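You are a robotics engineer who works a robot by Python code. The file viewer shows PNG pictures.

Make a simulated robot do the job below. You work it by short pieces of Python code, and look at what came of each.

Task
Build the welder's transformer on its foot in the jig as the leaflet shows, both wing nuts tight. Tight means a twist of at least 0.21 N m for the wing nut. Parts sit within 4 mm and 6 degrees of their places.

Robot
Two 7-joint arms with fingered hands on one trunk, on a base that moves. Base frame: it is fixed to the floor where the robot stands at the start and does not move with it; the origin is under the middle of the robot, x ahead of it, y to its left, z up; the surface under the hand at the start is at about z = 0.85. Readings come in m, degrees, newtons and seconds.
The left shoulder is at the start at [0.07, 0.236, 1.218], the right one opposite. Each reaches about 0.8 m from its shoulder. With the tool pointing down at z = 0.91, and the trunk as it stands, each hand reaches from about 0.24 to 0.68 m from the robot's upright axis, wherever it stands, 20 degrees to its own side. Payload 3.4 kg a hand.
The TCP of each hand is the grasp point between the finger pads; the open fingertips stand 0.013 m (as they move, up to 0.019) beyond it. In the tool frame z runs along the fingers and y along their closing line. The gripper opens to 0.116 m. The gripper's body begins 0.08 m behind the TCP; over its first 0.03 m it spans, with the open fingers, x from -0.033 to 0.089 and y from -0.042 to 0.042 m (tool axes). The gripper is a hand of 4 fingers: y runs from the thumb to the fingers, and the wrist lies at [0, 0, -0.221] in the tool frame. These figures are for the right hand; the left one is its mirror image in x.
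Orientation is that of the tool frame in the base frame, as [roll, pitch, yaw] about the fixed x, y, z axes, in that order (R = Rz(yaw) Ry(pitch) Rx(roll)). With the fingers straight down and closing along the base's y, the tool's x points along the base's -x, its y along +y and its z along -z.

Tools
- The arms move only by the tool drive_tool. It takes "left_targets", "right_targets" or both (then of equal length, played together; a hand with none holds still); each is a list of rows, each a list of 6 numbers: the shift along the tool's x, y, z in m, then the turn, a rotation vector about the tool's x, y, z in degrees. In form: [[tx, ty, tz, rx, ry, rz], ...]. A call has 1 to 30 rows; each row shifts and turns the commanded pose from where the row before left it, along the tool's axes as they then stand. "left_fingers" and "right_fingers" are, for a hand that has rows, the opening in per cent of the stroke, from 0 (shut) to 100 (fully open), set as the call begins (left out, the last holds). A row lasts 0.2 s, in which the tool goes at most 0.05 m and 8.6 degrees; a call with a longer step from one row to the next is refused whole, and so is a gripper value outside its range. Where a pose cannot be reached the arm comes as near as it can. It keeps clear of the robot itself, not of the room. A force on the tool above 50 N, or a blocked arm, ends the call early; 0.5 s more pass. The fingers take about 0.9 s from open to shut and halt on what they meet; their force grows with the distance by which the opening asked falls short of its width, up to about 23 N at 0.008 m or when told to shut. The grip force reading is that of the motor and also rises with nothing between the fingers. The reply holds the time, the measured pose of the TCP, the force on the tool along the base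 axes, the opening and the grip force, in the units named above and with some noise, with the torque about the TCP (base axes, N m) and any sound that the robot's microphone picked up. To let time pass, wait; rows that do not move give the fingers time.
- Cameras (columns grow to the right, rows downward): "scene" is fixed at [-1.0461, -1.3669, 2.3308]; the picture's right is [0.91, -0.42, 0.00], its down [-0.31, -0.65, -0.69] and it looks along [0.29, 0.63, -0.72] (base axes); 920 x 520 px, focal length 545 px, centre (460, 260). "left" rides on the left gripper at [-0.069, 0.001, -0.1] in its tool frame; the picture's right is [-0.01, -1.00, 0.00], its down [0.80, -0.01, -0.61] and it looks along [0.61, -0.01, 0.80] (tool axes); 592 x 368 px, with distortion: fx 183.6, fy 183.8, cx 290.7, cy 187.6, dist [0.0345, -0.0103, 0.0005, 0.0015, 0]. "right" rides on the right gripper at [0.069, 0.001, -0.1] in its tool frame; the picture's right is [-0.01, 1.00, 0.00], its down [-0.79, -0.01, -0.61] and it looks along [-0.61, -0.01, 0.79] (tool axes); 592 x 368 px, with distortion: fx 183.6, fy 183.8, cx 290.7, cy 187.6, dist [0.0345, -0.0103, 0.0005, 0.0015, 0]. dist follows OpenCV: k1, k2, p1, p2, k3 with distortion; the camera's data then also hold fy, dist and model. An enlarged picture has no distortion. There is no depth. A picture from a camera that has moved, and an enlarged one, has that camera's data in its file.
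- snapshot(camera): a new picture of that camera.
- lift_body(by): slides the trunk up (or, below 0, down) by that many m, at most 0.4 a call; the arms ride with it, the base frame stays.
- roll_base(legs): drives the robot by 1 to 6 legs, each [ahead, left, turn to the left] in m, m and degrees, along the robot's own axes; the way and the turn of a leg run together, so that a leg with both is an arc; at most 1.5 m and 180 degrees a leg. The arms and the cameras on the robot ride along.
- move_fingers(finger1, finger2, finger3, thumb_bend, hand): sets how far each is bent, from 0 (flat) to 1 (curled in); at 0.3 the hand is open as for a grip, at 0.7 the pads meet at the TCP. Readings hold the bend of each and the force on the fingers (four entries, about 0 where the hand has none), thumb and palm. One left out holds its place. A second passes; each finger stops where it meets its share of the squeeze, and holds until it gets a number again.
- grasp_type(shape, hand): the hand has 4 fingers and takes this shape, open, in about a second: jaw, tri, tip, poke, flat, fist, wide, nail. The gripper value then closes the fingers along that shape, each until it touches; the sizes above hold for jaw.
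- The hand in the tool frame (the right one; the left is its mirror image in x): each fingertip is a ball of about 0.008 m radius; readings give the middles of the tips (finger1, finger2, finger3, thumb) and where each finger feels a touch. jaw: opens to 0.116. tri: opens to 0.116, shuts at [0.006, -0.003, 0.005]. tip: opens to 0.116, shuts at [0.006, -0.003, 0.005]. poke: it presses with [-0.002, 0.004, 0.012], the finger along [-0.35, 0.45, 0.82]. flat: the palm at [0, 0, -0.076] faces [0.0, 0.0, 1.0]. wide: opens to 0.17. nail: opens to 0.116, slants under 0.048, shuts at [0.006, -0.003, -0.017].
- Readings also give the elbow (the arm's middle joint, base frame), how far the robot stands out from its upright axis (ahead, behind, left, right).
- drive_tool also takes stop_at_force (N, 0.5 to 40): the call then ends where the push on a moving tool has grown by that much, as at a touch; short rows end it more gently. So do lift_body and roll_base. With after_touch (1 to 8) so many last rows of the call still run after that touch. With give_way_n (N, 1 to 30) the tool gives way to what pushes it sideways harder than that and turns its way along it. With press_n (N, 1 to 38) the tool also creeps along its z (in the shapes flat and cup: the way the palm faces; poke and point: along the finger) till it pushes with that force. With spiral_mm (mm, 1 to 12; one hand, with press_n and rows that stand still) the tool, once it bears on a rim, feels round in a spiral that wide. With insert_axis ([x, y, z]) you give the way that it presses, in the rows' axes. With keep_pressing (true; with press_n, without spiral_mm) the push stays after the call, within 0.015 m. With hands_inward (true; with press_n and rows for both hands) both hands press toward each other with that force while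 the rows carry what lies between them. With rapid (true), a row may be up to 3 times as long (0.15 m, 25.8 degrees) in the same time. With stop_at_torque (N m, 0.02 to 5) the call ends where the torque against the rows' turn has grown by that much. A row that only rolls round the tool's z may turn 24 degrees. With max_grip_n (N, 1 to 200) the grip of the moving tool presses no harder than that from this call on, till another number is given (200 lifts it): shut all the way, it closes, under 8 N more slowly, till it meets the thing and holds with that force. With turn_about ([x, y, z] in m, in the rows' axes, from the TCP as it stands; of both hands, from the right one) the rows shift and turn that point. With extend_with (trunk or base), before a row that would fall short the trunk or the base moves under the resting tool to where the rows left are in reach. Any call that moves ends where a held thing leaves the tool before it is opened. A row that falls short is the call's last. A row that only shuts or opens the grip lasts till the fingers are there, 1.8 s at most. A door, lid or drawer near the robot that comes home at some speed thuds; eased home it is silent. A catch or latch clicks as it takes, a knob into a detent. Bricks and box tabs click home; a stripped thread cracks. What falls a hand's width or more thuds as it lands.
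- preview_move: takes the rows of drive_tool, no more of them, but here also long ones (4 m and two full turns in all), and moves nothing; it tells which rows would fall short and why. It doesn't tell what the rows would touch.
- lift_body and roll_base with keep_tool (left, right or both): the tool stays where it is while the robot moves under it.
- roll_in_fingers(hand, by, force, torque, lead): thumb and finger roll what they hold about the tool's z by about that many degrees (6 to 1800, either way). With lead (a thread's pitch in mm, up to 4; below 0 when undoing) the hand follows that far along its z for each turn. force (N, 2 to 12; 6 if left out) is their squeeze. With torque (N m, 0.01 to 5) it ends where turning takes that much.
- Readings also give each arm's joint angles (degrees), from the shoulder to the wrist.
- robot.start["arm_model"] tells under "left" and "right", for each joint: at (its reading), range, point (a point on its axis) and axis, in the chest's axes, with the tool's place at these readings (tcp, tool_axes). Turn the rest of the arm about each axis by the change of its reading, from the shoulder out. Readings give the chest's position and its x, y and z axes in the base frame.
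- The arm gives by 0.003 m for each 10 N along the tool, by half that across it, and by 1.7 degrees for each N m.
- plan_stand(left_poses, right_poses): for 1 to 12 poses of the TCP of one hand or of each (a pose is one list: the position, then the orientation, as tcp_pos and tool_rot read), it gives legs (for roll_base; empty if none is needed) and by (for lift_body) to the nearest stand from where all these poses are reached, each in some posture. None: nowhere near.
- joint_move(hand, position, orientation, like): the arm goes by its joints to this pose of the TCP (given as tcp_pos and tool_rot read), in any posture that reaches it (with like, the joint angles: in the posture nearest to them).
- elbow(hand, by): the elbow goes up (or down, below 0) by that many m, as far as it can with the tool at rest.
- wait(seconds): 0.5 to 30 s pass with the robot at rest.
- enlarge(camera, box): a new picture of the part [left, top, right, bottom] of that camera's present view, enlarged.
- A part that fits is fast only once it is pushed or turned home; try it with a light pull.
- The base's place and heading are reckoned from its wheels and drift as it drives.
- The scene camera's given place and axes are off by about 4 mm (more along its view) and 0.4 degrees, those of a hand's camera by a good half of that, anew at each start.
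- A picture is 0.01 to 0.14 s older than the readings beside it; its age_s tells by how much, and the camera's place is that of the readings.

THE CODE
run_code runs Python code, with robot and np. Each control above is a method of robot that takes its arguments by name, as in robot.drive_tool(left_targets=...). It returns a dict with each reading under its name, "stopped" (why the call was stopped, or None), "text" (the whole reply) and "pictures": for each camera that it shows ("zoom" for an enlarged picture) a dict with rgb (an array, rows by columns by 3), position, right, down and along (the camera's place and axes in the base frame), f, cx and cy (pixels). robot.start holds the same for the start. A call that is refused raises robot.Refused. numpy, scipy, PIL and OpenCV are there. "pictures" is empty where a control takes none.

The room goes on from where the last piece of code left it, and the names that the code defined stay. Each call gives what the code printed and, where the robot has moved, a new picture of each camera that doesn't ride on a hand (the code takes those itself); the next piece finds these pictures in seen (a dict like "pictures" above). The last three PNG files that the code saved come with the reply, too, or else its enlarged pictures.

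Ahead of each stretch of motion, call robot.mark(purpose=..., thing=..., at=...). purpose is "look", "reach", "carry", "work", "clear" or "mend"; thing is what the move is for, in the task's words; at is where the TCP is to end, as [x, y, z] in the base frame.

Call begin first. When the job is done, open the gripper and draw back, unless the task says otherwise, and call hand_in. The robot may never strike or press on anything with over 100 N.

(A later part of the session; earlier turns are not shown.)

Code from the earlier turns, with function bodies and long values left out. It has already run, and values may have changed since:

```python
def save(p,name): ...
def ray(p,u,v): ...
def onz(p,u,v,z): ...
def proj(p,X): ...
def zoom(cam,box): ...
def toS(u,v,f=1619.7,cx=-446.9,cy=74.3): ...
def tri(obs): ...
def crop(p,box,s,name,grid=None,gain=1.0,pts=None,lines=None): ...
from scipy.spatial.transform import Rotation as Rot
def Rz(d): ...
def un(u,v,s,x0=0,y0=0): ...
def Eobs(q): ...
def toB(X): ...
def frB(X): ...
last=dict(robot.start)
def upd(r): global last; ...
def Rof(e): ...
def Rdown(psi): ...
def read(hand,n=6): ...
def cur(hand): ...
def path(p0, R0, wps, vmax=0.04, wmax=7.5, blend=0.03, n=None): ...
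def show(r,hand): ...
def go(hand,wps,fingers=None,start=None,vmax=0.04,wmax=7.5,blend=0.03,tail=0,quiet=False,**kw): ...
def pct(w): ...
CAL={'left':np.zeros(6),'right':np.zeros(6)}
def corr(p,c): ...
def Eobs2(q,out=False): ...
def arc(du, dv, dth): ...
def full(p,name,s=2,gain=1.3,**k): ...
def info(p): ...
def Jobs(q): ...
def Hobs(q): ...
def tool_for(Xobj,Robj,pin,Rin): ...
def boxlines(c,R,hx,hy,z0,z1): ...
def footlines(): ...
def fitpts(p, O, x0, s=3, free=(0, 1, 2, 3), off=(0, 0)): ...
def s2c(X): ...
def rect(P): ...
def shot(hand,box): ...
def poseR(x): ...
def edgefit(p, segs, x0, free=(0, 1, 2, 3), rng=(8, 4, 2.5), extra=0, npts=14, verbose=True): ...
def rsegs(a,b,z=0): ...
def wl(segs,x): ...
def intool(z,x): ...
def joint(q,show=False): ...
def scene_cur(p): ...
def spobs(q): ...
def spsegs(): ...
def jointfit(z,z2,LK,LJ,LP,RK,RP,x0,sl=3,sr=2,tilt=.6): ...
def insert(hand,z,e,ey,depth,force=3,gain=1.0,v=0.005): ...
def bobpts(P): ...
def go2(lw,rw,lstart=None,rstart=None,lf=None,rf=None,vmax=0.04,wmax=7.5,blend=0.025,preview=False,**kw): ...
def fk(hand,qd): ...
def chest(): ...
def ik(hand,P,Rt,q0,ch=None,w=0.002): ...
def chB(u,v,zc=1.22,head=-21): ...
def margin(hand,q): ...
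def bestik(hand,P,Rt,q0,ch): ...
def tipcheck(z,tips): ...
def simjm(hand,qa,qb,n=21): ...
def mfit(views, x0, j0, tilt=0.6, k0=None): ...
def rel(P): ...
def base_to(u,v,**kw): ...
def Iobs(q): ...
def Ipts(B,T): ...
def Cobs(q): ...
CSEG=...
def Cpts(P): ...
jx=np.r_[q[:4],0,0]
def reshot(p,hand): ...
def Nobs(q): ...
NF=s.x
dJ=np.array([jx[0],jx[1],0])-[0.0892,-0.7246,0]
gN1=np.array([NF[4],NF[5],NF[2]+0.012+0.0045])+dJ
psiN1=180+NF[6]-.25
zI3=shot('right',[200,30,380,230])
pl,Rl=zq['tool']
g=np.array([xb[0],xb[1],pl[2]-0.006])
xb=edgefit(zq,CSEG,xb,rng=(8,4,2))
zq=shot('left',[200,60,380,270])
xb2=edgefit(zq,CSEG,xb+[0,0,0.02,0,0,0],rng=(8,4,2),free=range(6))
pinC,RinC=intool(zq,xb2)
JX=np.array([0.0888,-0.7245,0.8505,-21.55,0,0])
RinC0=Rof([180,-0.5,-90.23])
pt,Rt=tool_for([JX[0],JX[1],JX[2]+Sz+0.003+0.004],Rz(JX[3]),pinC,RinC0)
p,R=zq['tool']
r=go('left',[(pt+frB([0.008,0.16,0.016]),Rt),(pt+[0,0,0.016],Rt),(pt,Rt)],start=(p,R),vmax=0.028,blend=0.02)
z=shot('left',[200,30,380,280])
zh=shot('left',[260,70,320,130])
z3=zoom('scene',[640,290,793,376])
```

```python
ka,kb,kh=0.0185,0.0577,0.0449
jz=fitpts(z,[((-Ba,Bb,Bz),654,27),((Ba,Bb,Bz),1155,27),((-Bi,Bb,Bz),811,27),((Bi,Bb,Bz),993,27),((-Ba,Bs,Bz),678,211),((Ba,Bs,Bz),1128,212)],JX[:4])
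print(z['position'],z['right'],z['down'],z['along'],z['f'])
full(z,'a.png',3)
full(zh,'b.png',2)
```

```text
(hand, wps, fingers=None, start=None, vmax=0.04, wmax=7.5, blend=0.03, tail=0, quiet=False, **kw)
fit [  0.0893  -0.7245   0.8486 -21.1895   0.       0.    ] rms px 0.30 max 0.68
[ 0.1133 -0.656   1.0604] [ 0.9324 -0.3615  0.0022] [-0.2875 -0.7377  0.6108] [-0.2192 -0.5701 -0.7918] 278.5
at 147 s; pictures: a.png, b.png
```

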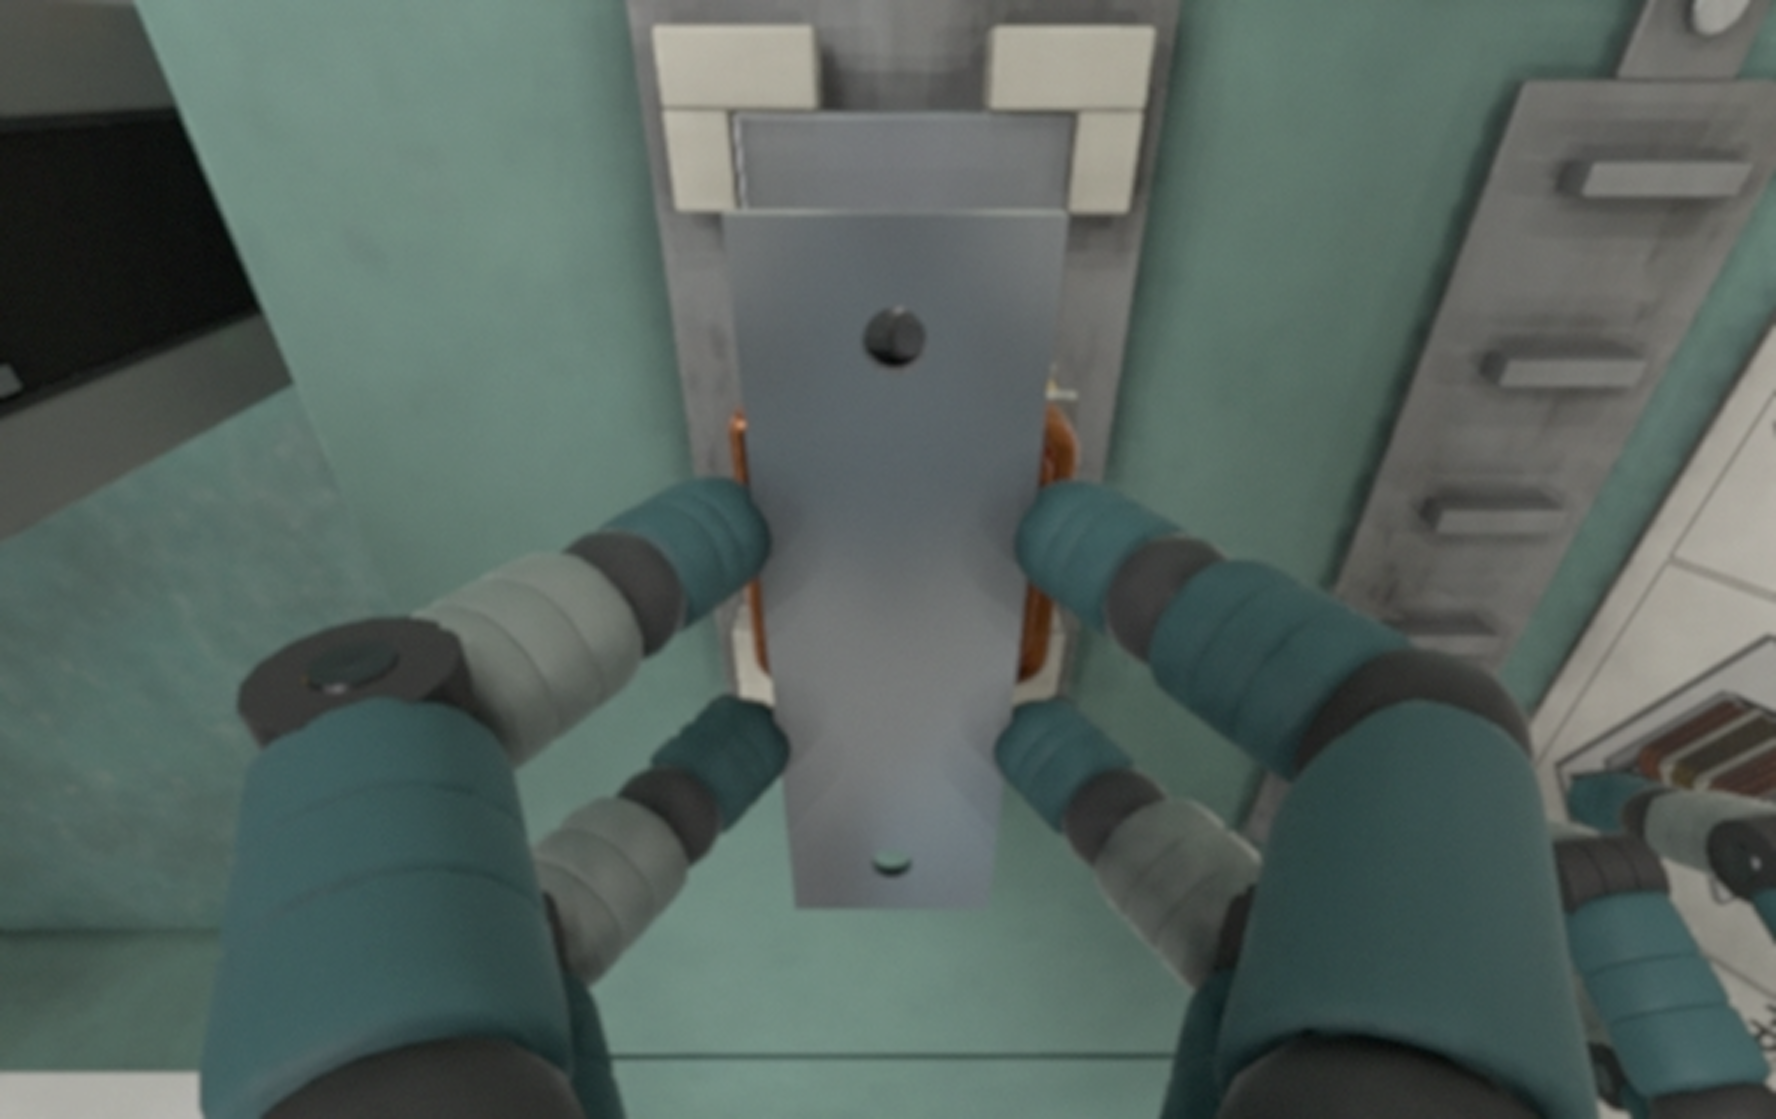

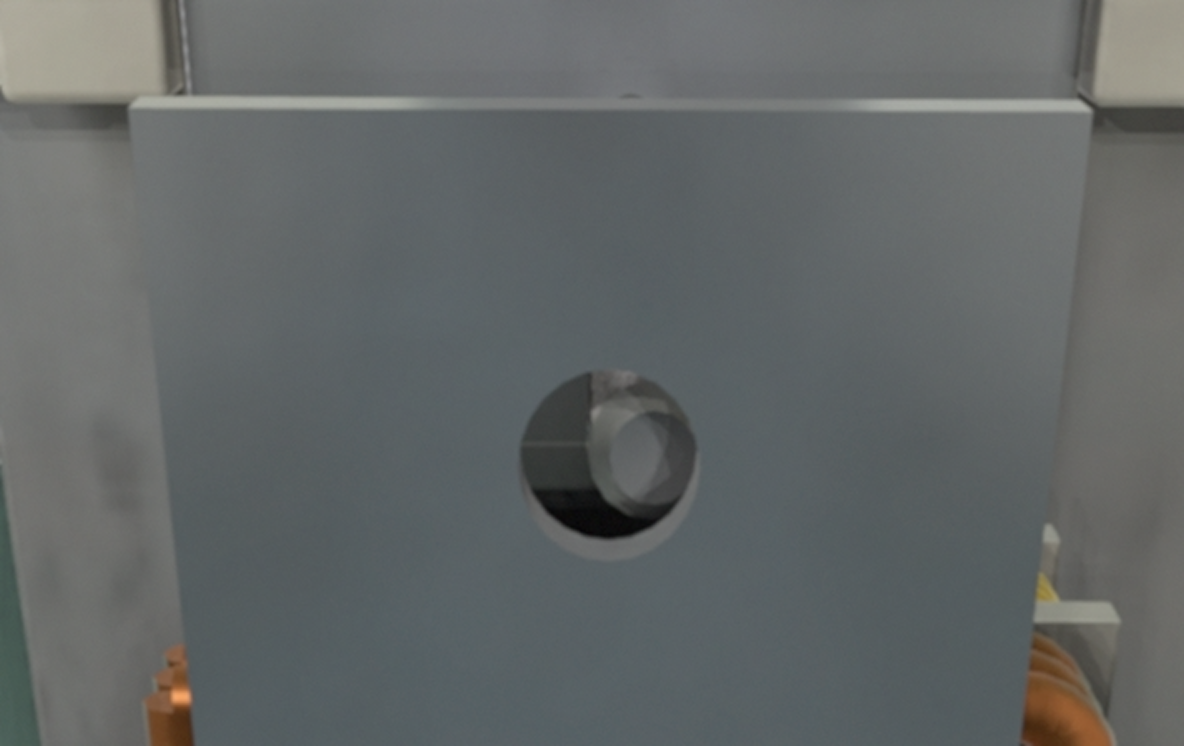

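```python
bz=fitpts(z,[((-ka,kb,0),722,215),((ka,kb,0),1066,214),((ka,-kb,0),990,908),((-ka,-kb,0),796,909),((0,kh,0),894,337),((0,-kh,0),891,862)],[0.0875,-0.7227,0.959,-21.5,0,0],free=range(6))
J=lambda X,x=jz:poseR(x)@np.array(X)+x[:3]
for sg in(1,-1):
    st=J((0,sg*Sb,Sz)); ho=poseR(bz)@np.array([0,sg*kh,0])+bz[:3]
    print(sg,'hole-stud',toB(ho-st))
# direct through the hole
st=onz(zh,*un(649,456,2),jz[2]+Sz); ho=onz(zh,*un(609,465,2),bz[2])
print('direct',toB(ho-st), toB(st-J((0,Sb,Sz))))
print(z['tool'][0], jz[2]+Sz)
```

```text
fit [  0.088   -0.7221   0.9572 -21.2867  -0.5273   0.362 ] rms px 0.34 max 0.75
1 hole-stud [-0.002   0.0018  0.007 ]
-1 hole-stud [-0.0021  0.0017  0.0079]
direct [-0.0018  0.0015  0.0074] [0.     0.0001 0.    ]
[ 0.0884 -0.722   0.9616] 0.9497618377341264
at 147 s; pictures: none, as the robot has not moved
```

```python
robot.mark(purpose='carry',thing='clamp bar',at=[0.0896,-0.7242,0.946])
r=insert('left',z,np.array([-0.0019,0.0016]),0.0,0.0185,force=3,v=0.004)
z=shot('left',[200,30,380,280]); zh=shot('left',[250,50,330,130])
print(z['tool'][0])
full(z,'a.png',3);full(zh,'b.png',2)
```

```text
stopped: stopped in row 7 (left hand): the force on the tool changed by as much as was asked; the commanded pose now lies on the row's line, as far along as the tool got t 148.5
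  left_tcp_pos [0.0899, -0.7256, 0.9481]
  left_tool_rot [-179.7, 0.1, -111.8]
  left_wrist_force [-0.2, 1.0, 0.3]
  left_wrist_torque [-0.04, 0.03, -0.03]
  left_grip_width 0.0344
  left_grip_force 7.1
  left_bend [0.59, 0.59, 0.59, 0.58]
  left_finger forces [6.3, 6.6, 6.3, 0.0, 6.5, 0.0]
  left_fingertips [[-0.0185, 0.0241, 0.004], [0.0184, 0.0238, 0.0037], [0.0197, -0.0238, 0.0034], [-0.0191, -0.0237, 0.0038]]
  left_touch [[-0.0195, 0.019, 0.0039], [0.0186, 0.0193, 0.0039], [0.0189, -0.0179, 0.0038], [-0.0198, -0.0183, 0.004]]
  left_joint angles [73.8, 20.9, -84.0, 111.2, -104.4, 95.6, 88.4]
  {"left joints allow a turn about the tool's z of": [260.0, -90.0], 'robot x, y, heading': [-0.2513, -0.5961, -21.6], 'chest position': [-0.2483, -0.5994, 1.2194], 'stopped in row 7 (left hand)': "the force on the tool changed by as much as was asked; the commanded pose now lies on the row's line, as far along as the tool got"}
[ 0.0879 -0.7245  0.9464]
at 149 s; pictures: scene, a.png, b.png
```

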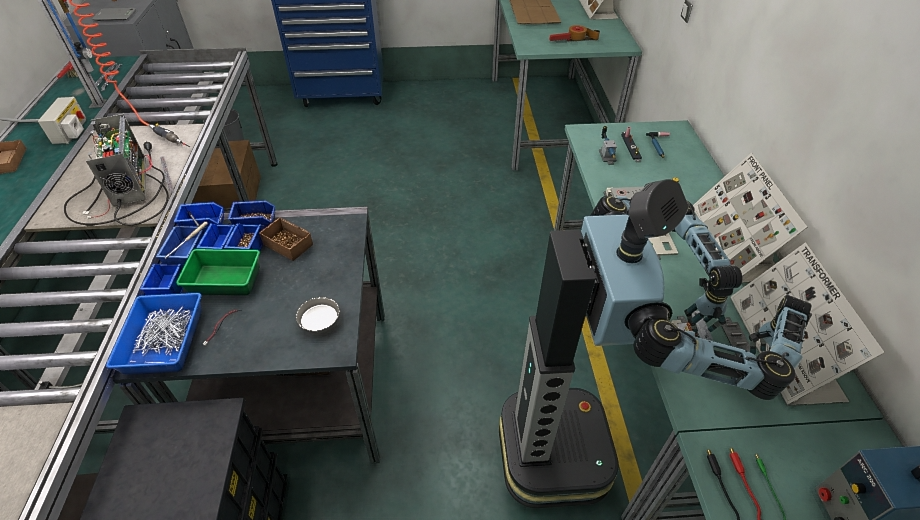

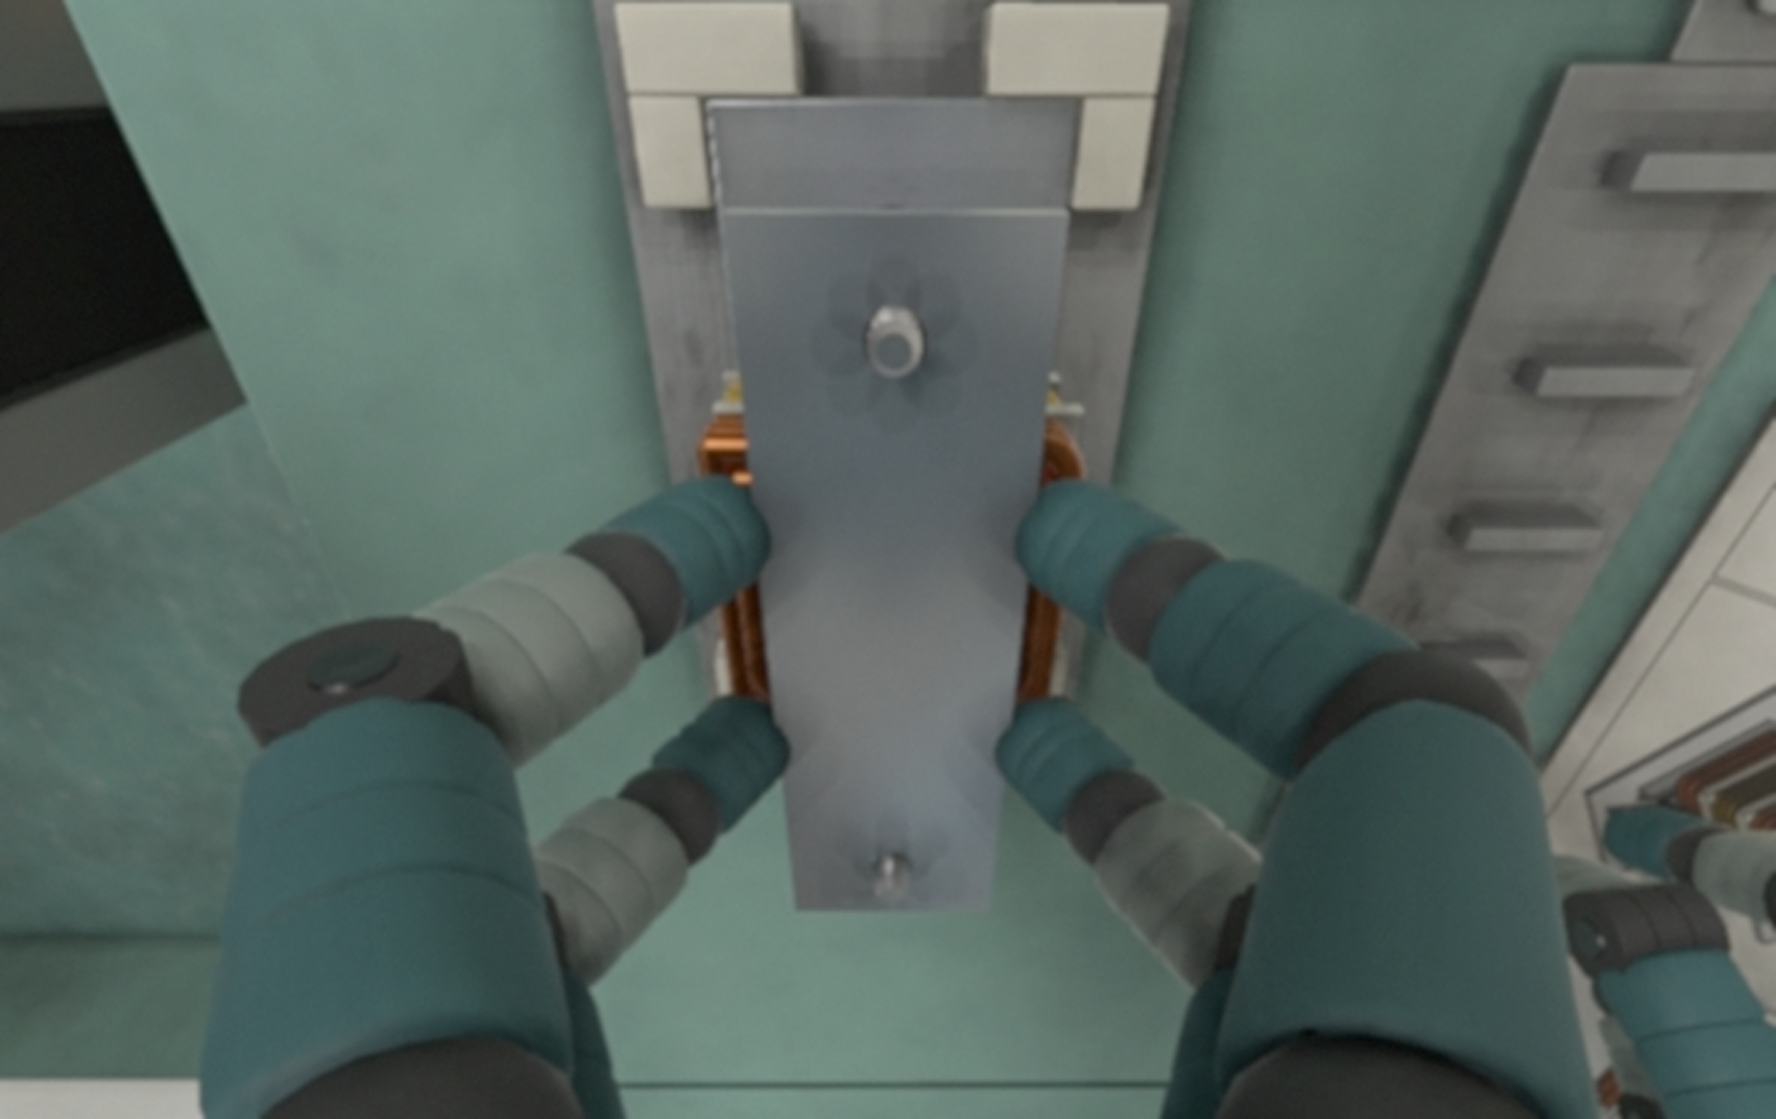

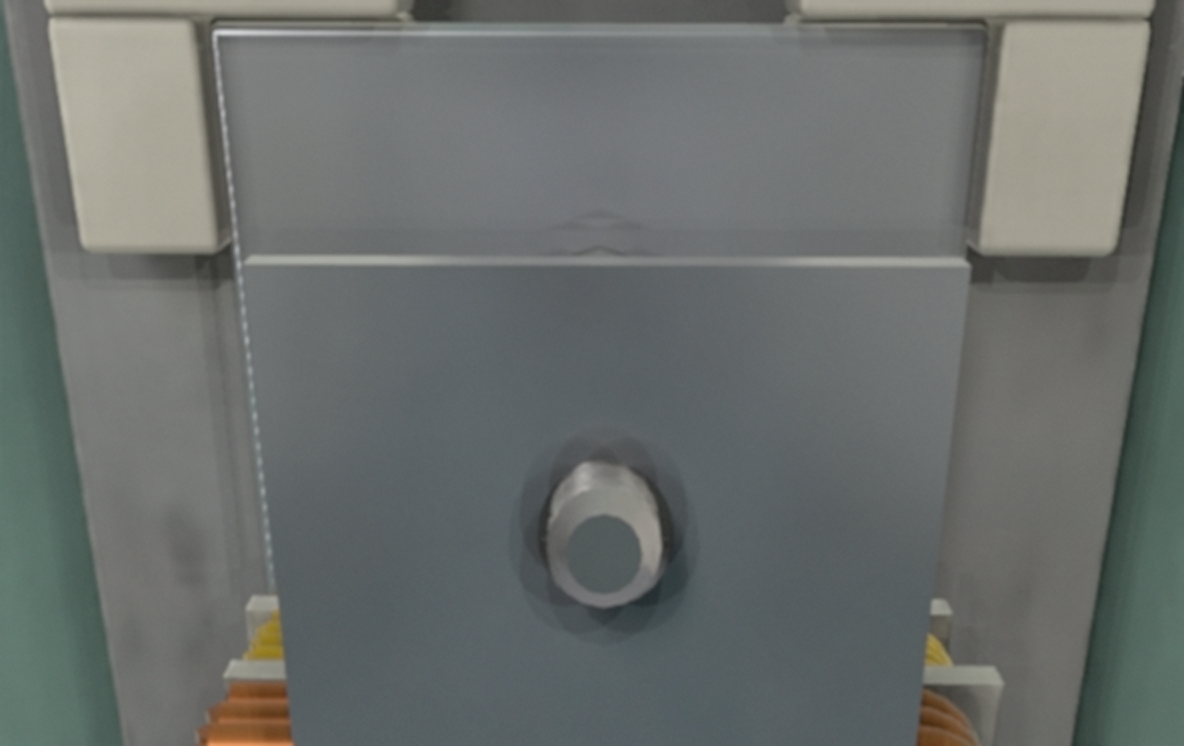

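```python
jz=fitpts(z,[((-Ba,Bb,Bz),617,5),((Ba,Bb,Bz),1169,5),((-Bi,Bb,Bz),792,5),((Bi,Bb,Bz),993,5),((-Ba,Bs,Bz),646,207),((Ba,Bs,Bz),1140,209)],JX[:4])
bz=fitpts(z,[((-ka,kb,0),722,214),((ka,kb,0),1067,214),((ka,-kb,0),990,910),((-ka,-kb,0),797,910)],[0.0875,-0.7227,0.945,-21.5,0,0],free=range(6))
print('bar top over jig',bz[2]-jz[2],'stud tip',Sz, toB(bz[:3]-jz[:3]))
z3=zoom('scene',[660,295,740,355]); full(z3,'a.png',2)
zr=shot('right',[0,0,592,368]); full(zr,'b.png',2)
```

```text
fit [  0.0878  -0.7241   0.8491 -21.3595   0.       0.    ] rms px 0.32 max 0.68
fit [  0.0876  -0.7247   0.9426 -21.3198  -0.3804  -0.1008] rms px 0.07 max 0.14
bar top over jig 0.09348944342078425 stud tip 0.10115134513373335 [ 0.     -0.0006  0.0935]
at 149 s; pictures: a.png, b.png
```

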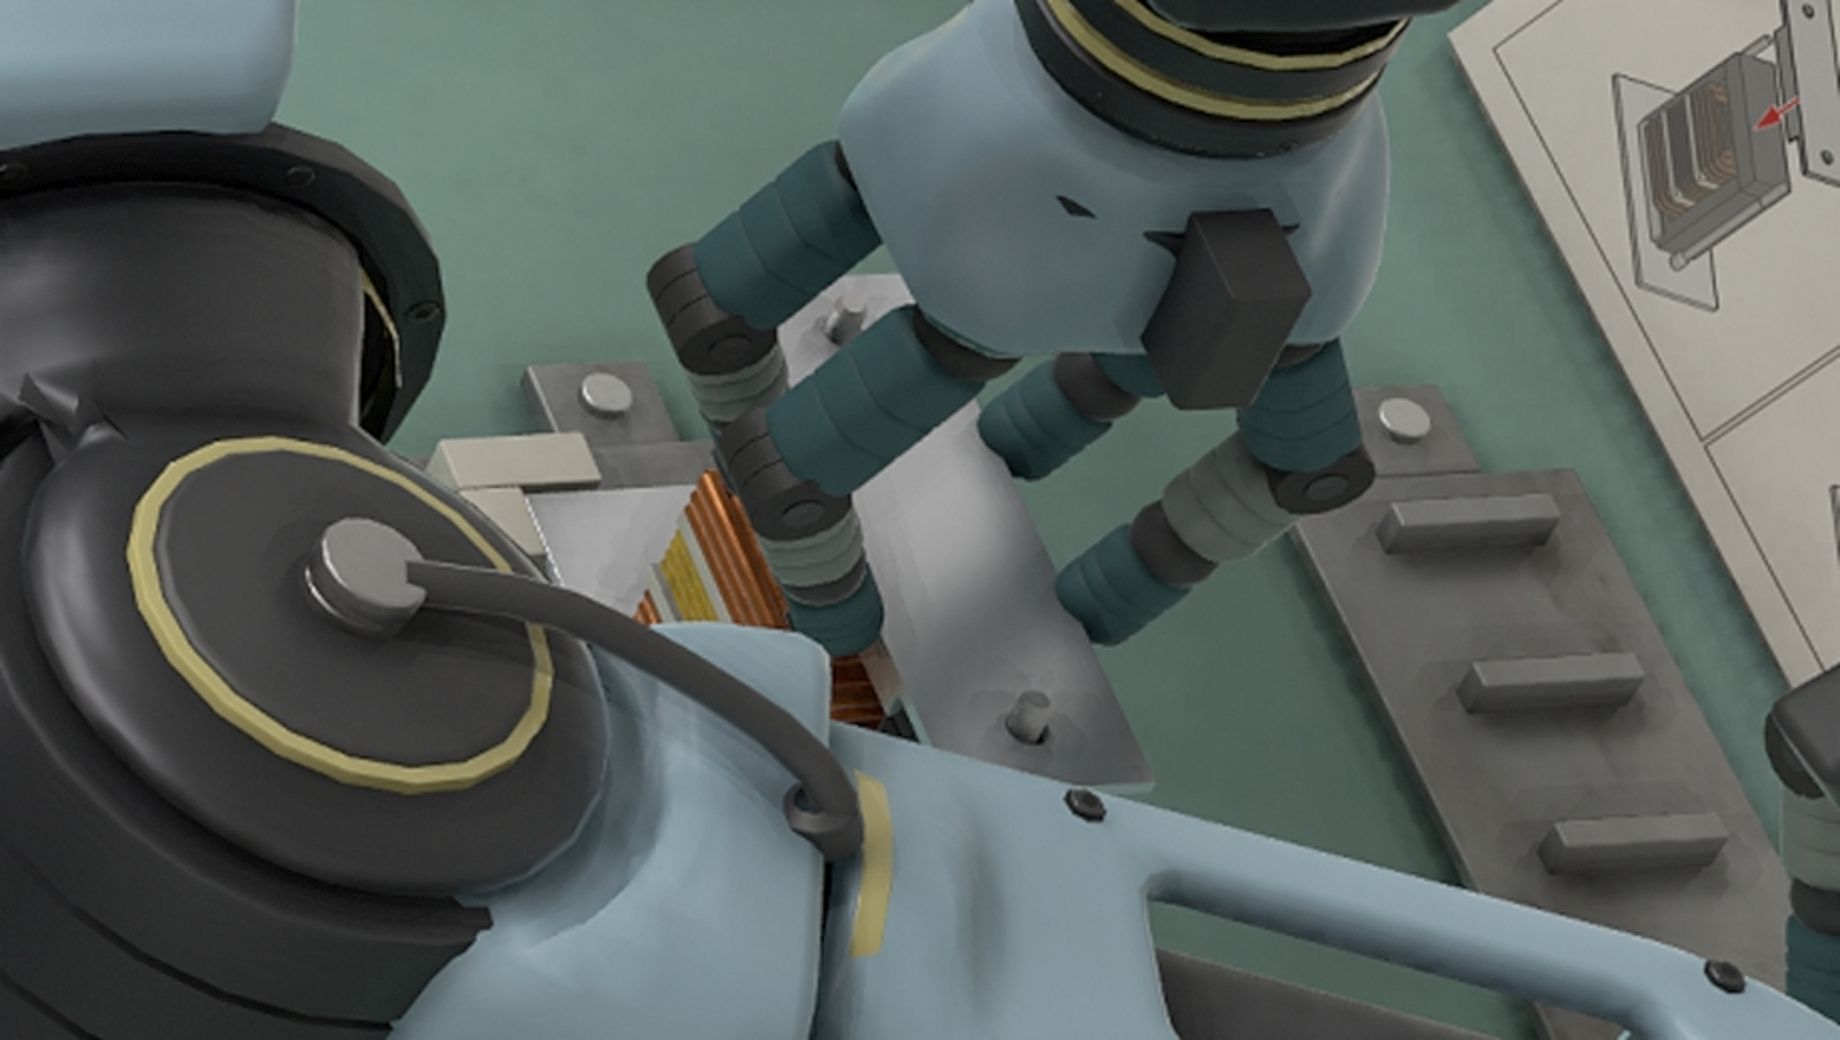

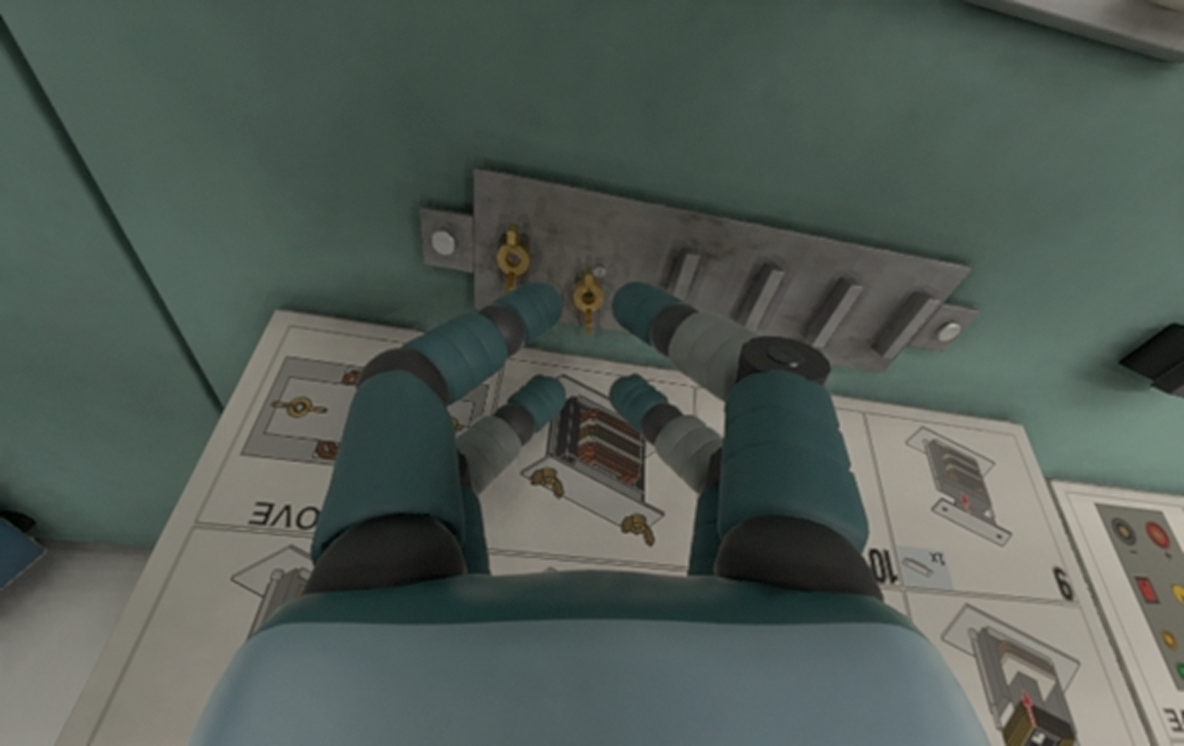

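```python
p,R=z['tool']
park=p+frB([0,0.23,0]); park[2]=1.01
robot.mark(purpose='clear',thing='clamp bar',at=[float(x) for x in park])
rows=[[0]*6,[0]*6]+path(p,R,[(p+[0,0,0.045],R),(park,R)],vmax=0.035,blend=0.025)
r=upd(robot.drive_tool(left_targets=rows,left_fingers=float(pct(0.056)))); show(r,'left')
zl=shot('left',[230,190,350,290]); full(zl,'a.png',3)
zr=shot('right',[230,100,340,180]); full(zr,'b.png',3)
print(zr['tool'][0], gN1, psiN1)
```

```text
stopped: None t 152.8
  left_tcp_pos [0.1717, -0.5098, 1.01]
  left_tool_rot [-179.7, 0.0, -111.8]
  left_wrist_force [-1.1, 1.1, -0.3]
  left_wrist_torque [0.05, 0.02, 0.0]
  left_grip_width 0.0557
  left_grip_force 0.1
  left_bend [0.51, 0.51, 0.51, 0.5]
  left_finger forces [0.0, 0.0, 0.0, 0.0, 0.0, 0.0]
  left_fingertips [[-0.0194, 0.0352, 0.0048], [0.0189, 0.0353, 0.0046], [0.0186, -0.0356, 0.0052], [-0.0184, -0.0364, 0.0045]]
  left_joint angles [73.5, 69.9, -69.8, 131.7, -91.4, 97.1, 60.3]
  {"left joints allow a turn about the tool's z of": [230.0, -110.0], 'robot x, y, heading': [-0.2513, -0.5961, -21.6], 'chest position': [-0.2485, -0.5984, 1.2194]}
[ 0.2088 -0.8791  0.9107] [ 0.2094 -0.8759  0.87  ] 169.47017860420175
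at 153 s; pictures: scene, a.png, b.png
```

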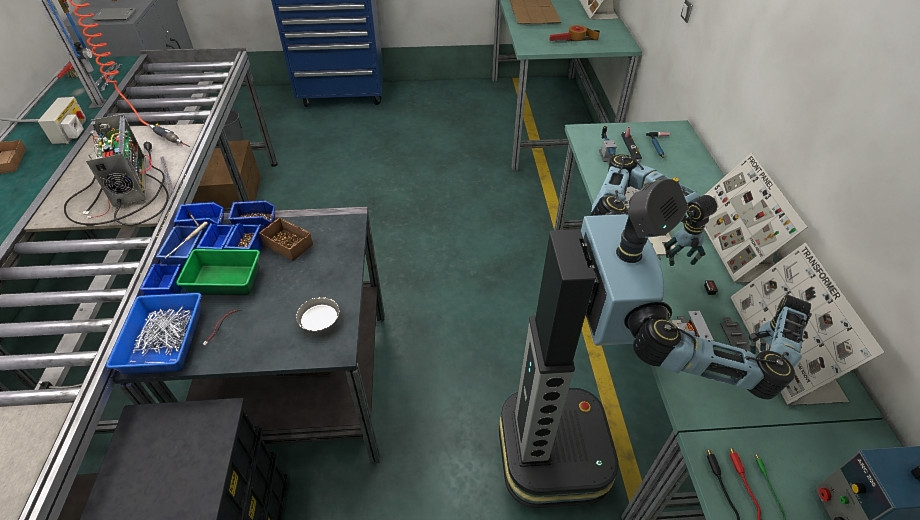

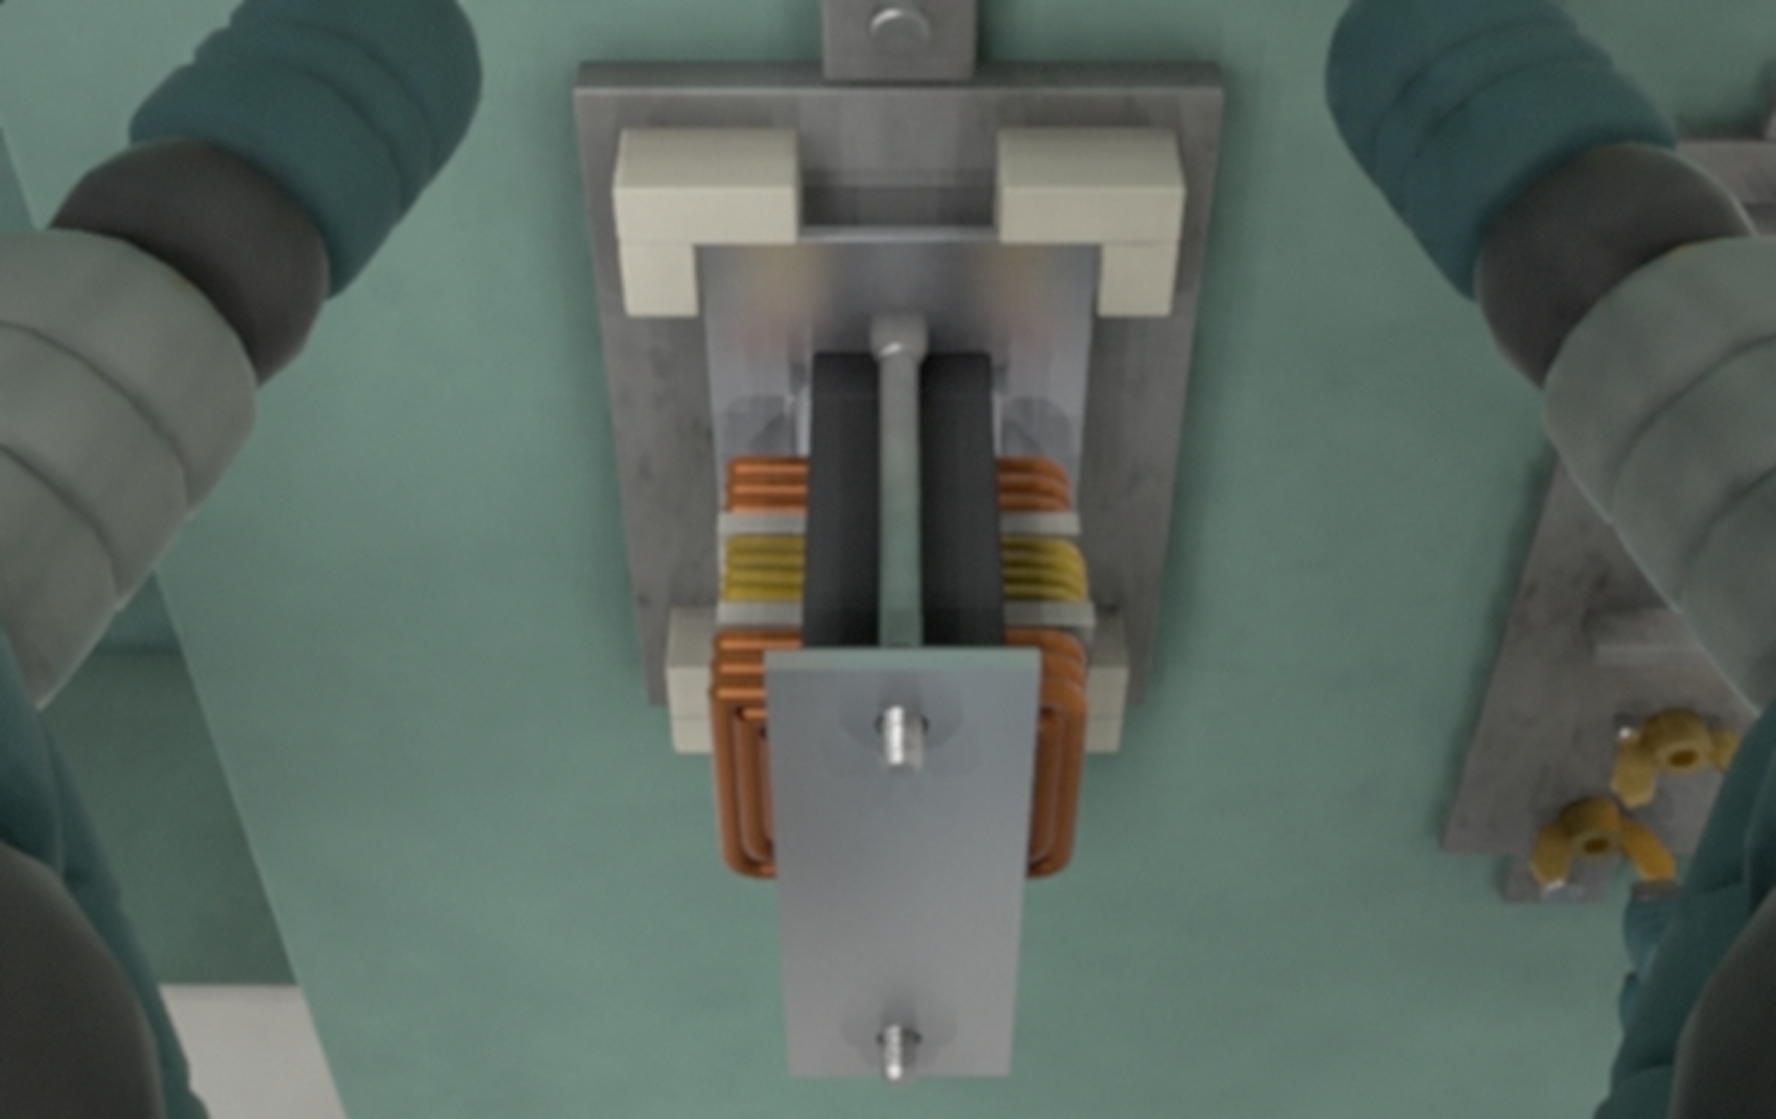

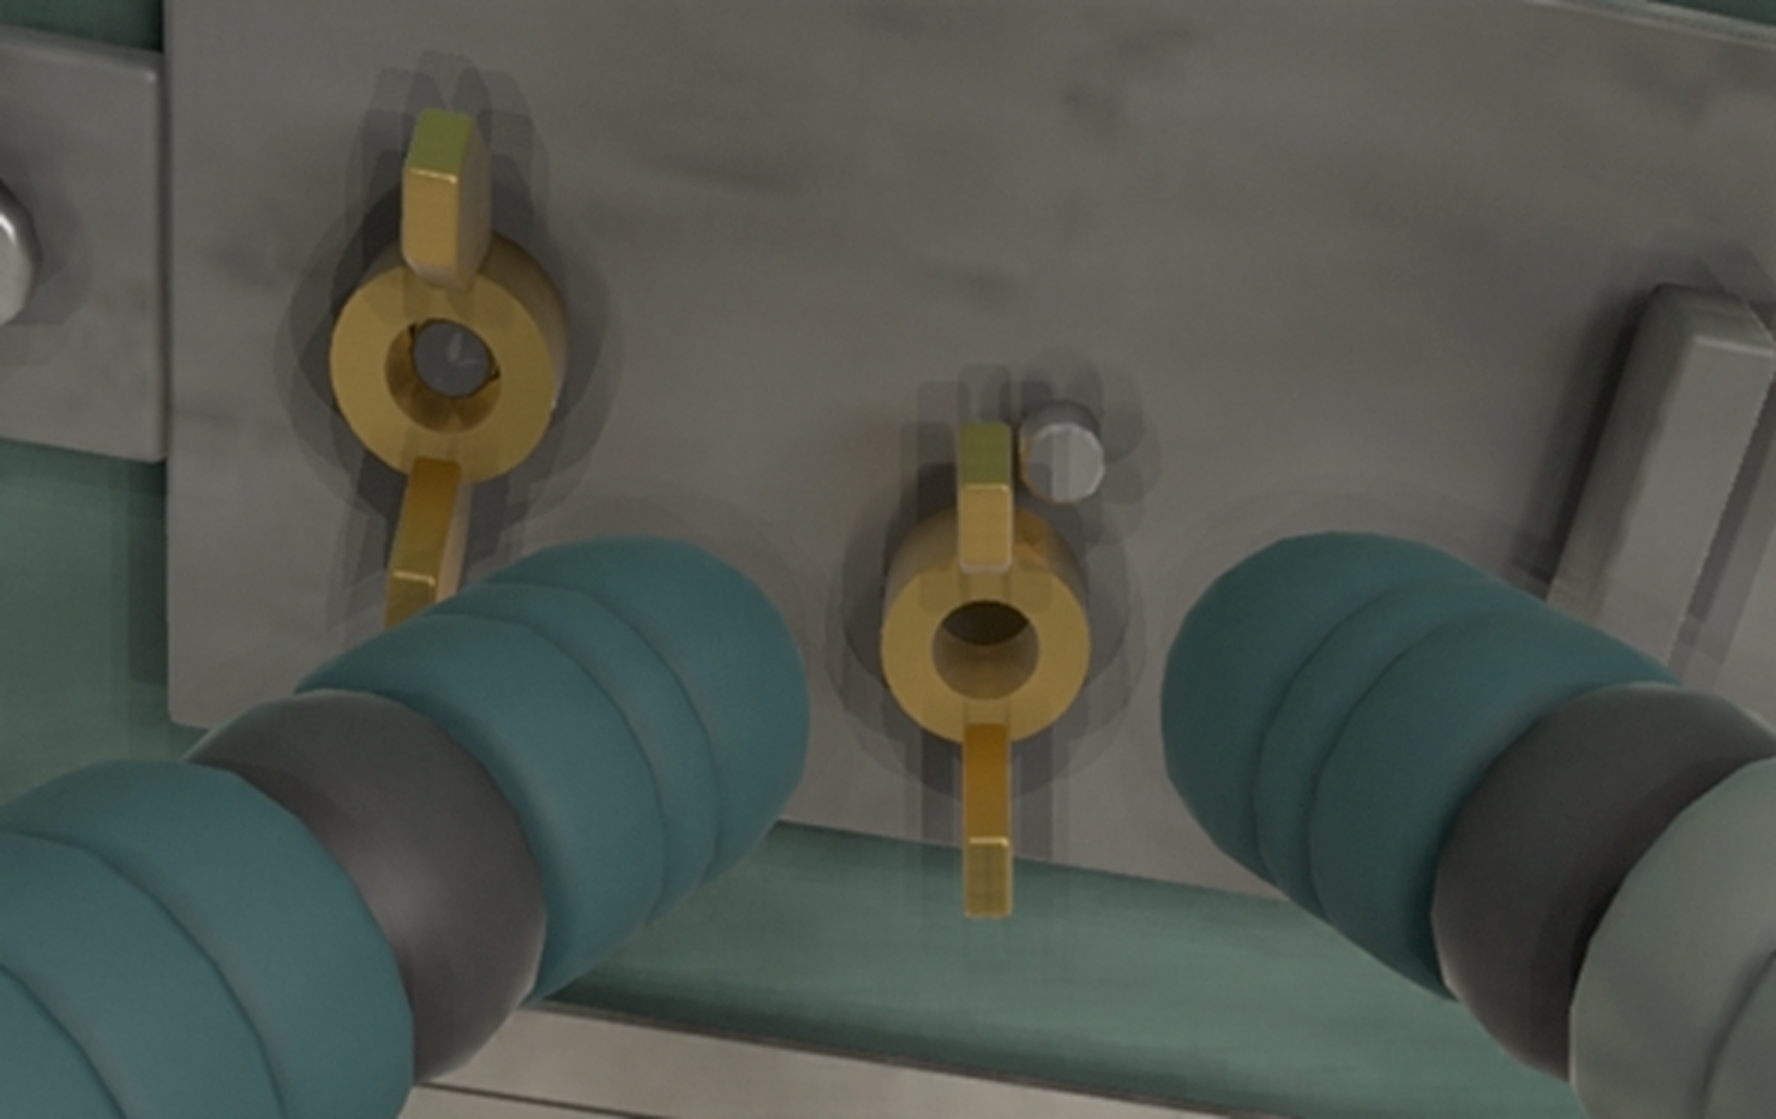

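```python
print(NF)
NP=lambda a,b,c,d,e:[((0,0,0.008),*a),((-0.0158,0,0.0125),*b),((0.0158,0,0.0125),*c),((-0.0116,0,0.0165),*d),((0.0116,0,0.0165),*e)]
for (u,v,zz) in [(985,648,0.8615),(985,425,0.866),(987,913,0.866),(985,485,0.870),(987,840,0.870)]:
    X=onz(zr,*un(u,v,3),zz); print(X, zr['tool'][1].T@(X-zr['tool'][0]))
print(cur('right')[0])
print({k:v for k,v in last.items() if k.startswith('right')})
```

```text
[  0.1871  -0.9038   0.8535 -20.8949   0.21    -0.8761 -10.2798   0.0063   0.008    0.0015   0.0116   0.0044   0.0158   0.0125   0.0139   0.0165   0.0093
  -0.0001  -0.0004  -0.0003   0.0171  -0.0145  -0.0158  -0.0002   0.0004   0.0003  -0.0005  -0.0067   0.0194  -0.0007   0.0002  -0.0005]
[ 0.2066 -0.8784  0.8615] [0.0021 0.0004 0.0492]
[ 0.1912 -0.8754  0.866 ] [0.0179 0.0004 0.0447]
[ 0.2227 -0.8814  0.866 ] [-0.0142  0.0004  0.0446]
[ 0.1931 -0.8758  0.87  ] [0.0159 0.0003 0.0407]
[ 0.2153 -0.88    0.87  ] [-0.0067  0.0004  0.0407]
[ 0.2081 -0.8778  0.9111]
{'right_tcp_pos': [0.2081, -0.8778, 0.9111], 'right_tool_rot': [180.0, -0.1, 169.3], 'right_wrist_force': [0.1, -0.1, -0.1], 'right_wrist_torque': [0.03, 0.01, 0.02], 'right_grip_width': 0.0141, 'right_grip_force': 0.1, 'right_shape': 'jaw', 'right_bend': [0.65, 0.64, 0.65, 0.65], 'right_finger forces': [0.1, 0.0, 0.1, 0.0, 0.1, 0.1], 'right_fingertips': [[0.0192, 0.0158, 0.0049], [-0.0184, 0.0163, 0.0055], [-0.0187, -0.0162, 0.0051], [0.0196, -0.0156, 0.0049]], 'right_joint angles': [80.5, 23.8, -91.5, 77.0, 82.6, -82.8, -46.8], 'right_elbow': [-0.062, -1.0137, 1.172], 'right_mean force': [-0.05, -0.17, 0.16], "right joints allow a turn about the tool's z of": [220.0, -120.0], 'right_touch': [[0.0186, 0.015, 0.0045], [-0.0185, 0.015, 0.0051], [-0.0192, -0.0151, 0.0048], [0.0185, -0.015, 0.0036]]}
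at 153 s; pictures: none, as the robot has not moved
```

```python
p,R=zr['tool']
def onx(pic,u,v,x):
    o,d=ray(pic,u,v); p,R=pic['tool']; o=R.T@(o-p); d=R.T@d
    return o+d*(x-o[0])/d[0]
# silhouette points of the near-left finger & nut 2 in tool frame
for u,v in [(645,700),(360,860),(1330,695),(1610,850)]:
    print(onx(zr,*un(u,v,3),0.019))
for (u,v,zz) in [(443,372,0.8615),(445,115,0.866),(435,175,0.870),(413,577,0.870)]:
    X=onz(zr,*un(u,v,3),zz); print('nut2',R.T@(X-p))
zf=shot('right',[140,100,450,290])
ft=np.array(last['right_fingertips']); ft=np.array([[.019,.0155,.005],[-.019,.0155,.005],[-.019,-.0155,.005],[.019,-.0155,.005]])
pp,RR=zf['tool']
full(zf,'a.png',3,pts=[pp+RR@f for f in ft])
print(zr['f'],CAL['right'])
```

```text
[ 0.019  -0.0153  0.0071]
[ 0.019  -0.0255 -0.0075]
[0.019  0.0159 0.0073]
[ 0.019   0.0258 -0.0072]
nut2 [ 0.0196 -0.0312  0.0493]
nut2 [ 0.0349 -0.0284  0.0448]
nut2 [ 0.0329 -0.0286  0.0408]
nut2 [ 0.0106 -0.0327  0.0407]
862.7 [-0.0008 -0.0006 -0.0022  0.092   0.0695 -0.0904]
at 153 s; pictures: a.png
```

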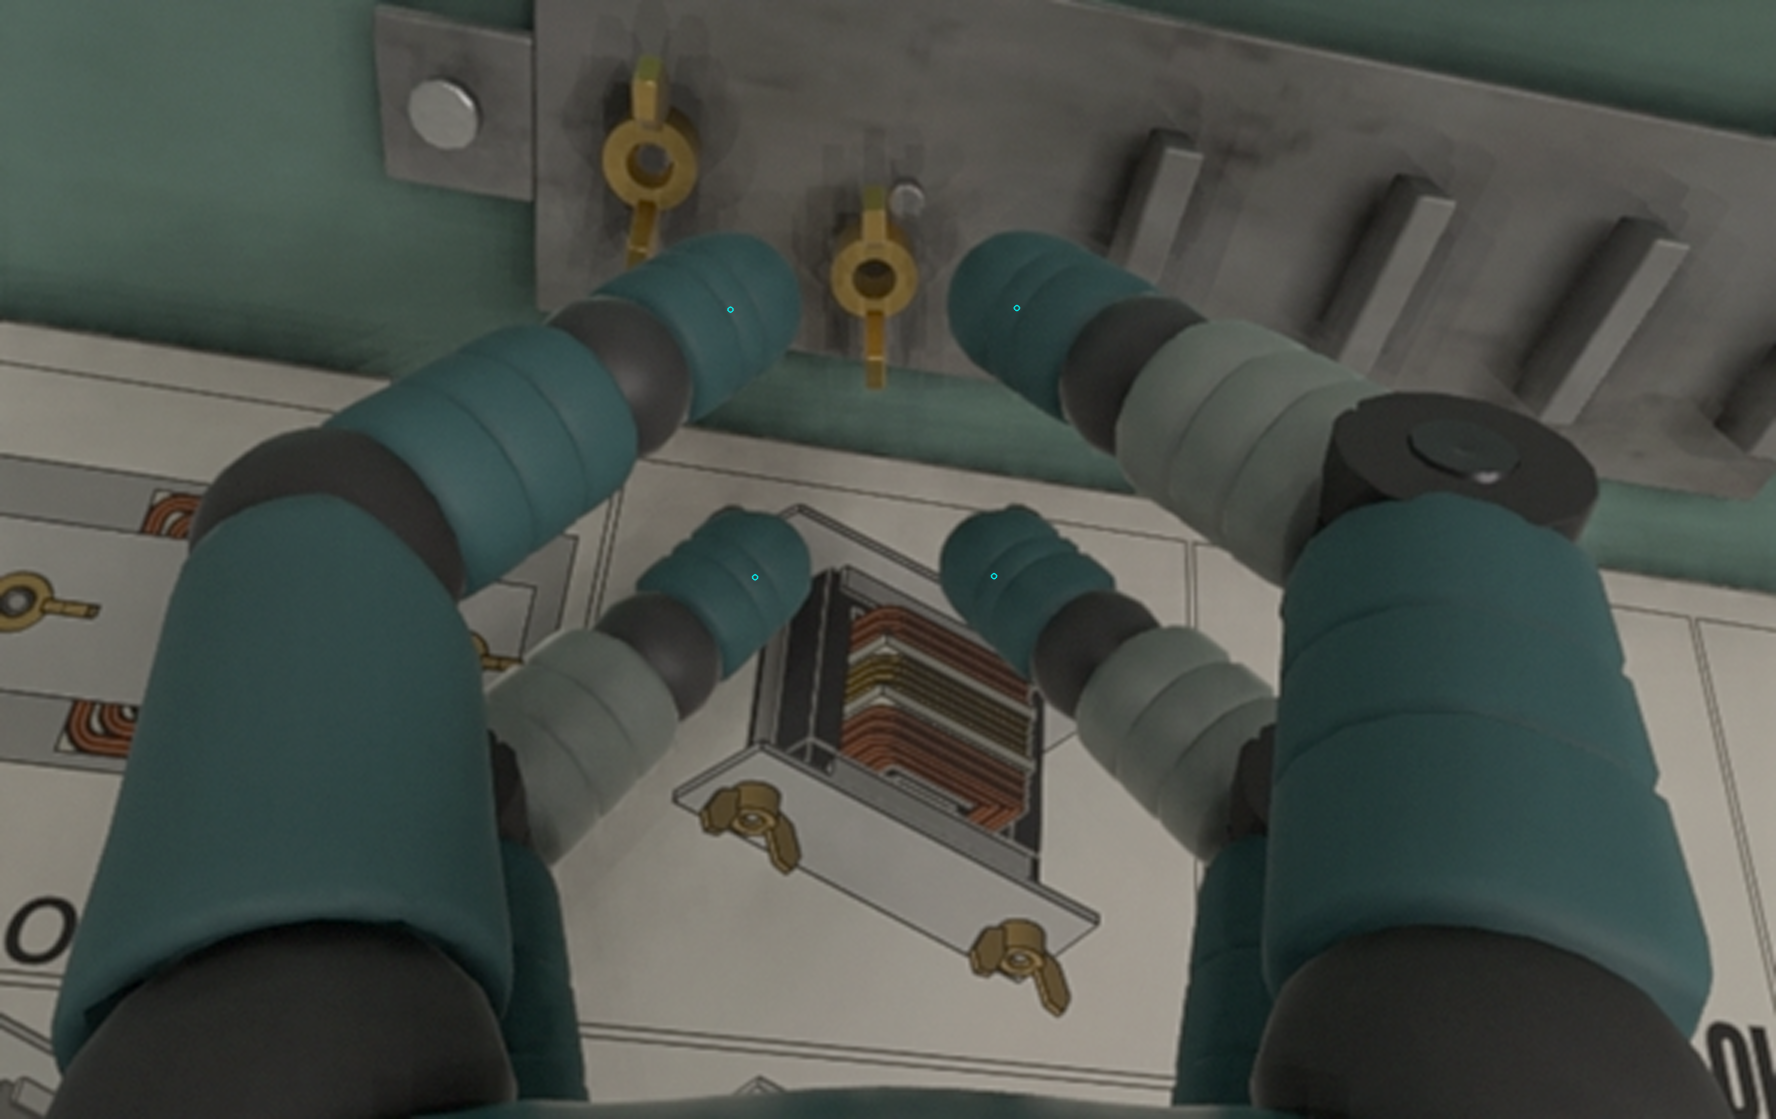

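```python
p,R=zr['tool']
tgt=p+R@np.array([0.0018,0.0003,0]); tgt[2]=0.8708
robot.mark(purpose='reach',thing='wing nut',at=[float(x) for x in tgt])
r=go('right',[(tgt,R)],start=zr['tool'],vmax=0.012)
zr=shot('right',[245,135,345,225]); full(zr,'a.png',3)
print(zr['tool'][0])
zl=shot('left',[300,235,360,285]); full(zl,'b.png',2)
```

```text
stopped: None t 154.2
  right_tcp_pos [0.2059, -0.8766, 0.8715]
  right_tool_rot [180.0, -0.1, 169.3]
  right_wrist_force [-0.4, -0.1, -0.2]
  right_wrist_torque [0.01, 0.01, -0.01]
  right_grip_width 0.0141
  right_grip_force 0.0
  right_bend [0.65, 0.64, 0.65, 0.65]
  right_finger forces [0.0, 0.0, 0.0, 0.1, 0.1, 0.2]
  right_fingertips [[0.0192, 0.0158, 0.0049], [-0.0184, 0.0163, 0.0055], [-0.0187, -0.0162, 0.0051], [0.0196, -0.0156, 0.0049]]
  right_joint angles [76.5, 22.6, -92.8, 74.5, 80.0, -79.0, -47.5]
  {"right joints allow a turn about the tool's z of": [220.0, -120.0], 'robot x, y, heading': [-0.2513, -0.5961, -21.6], 'chest position': [-0.2485, -0.5984, 1.2194]}
[ 0.2069 -0.8768  0.8707]
at 154 s; pictures: scene, a.png, b.png
```

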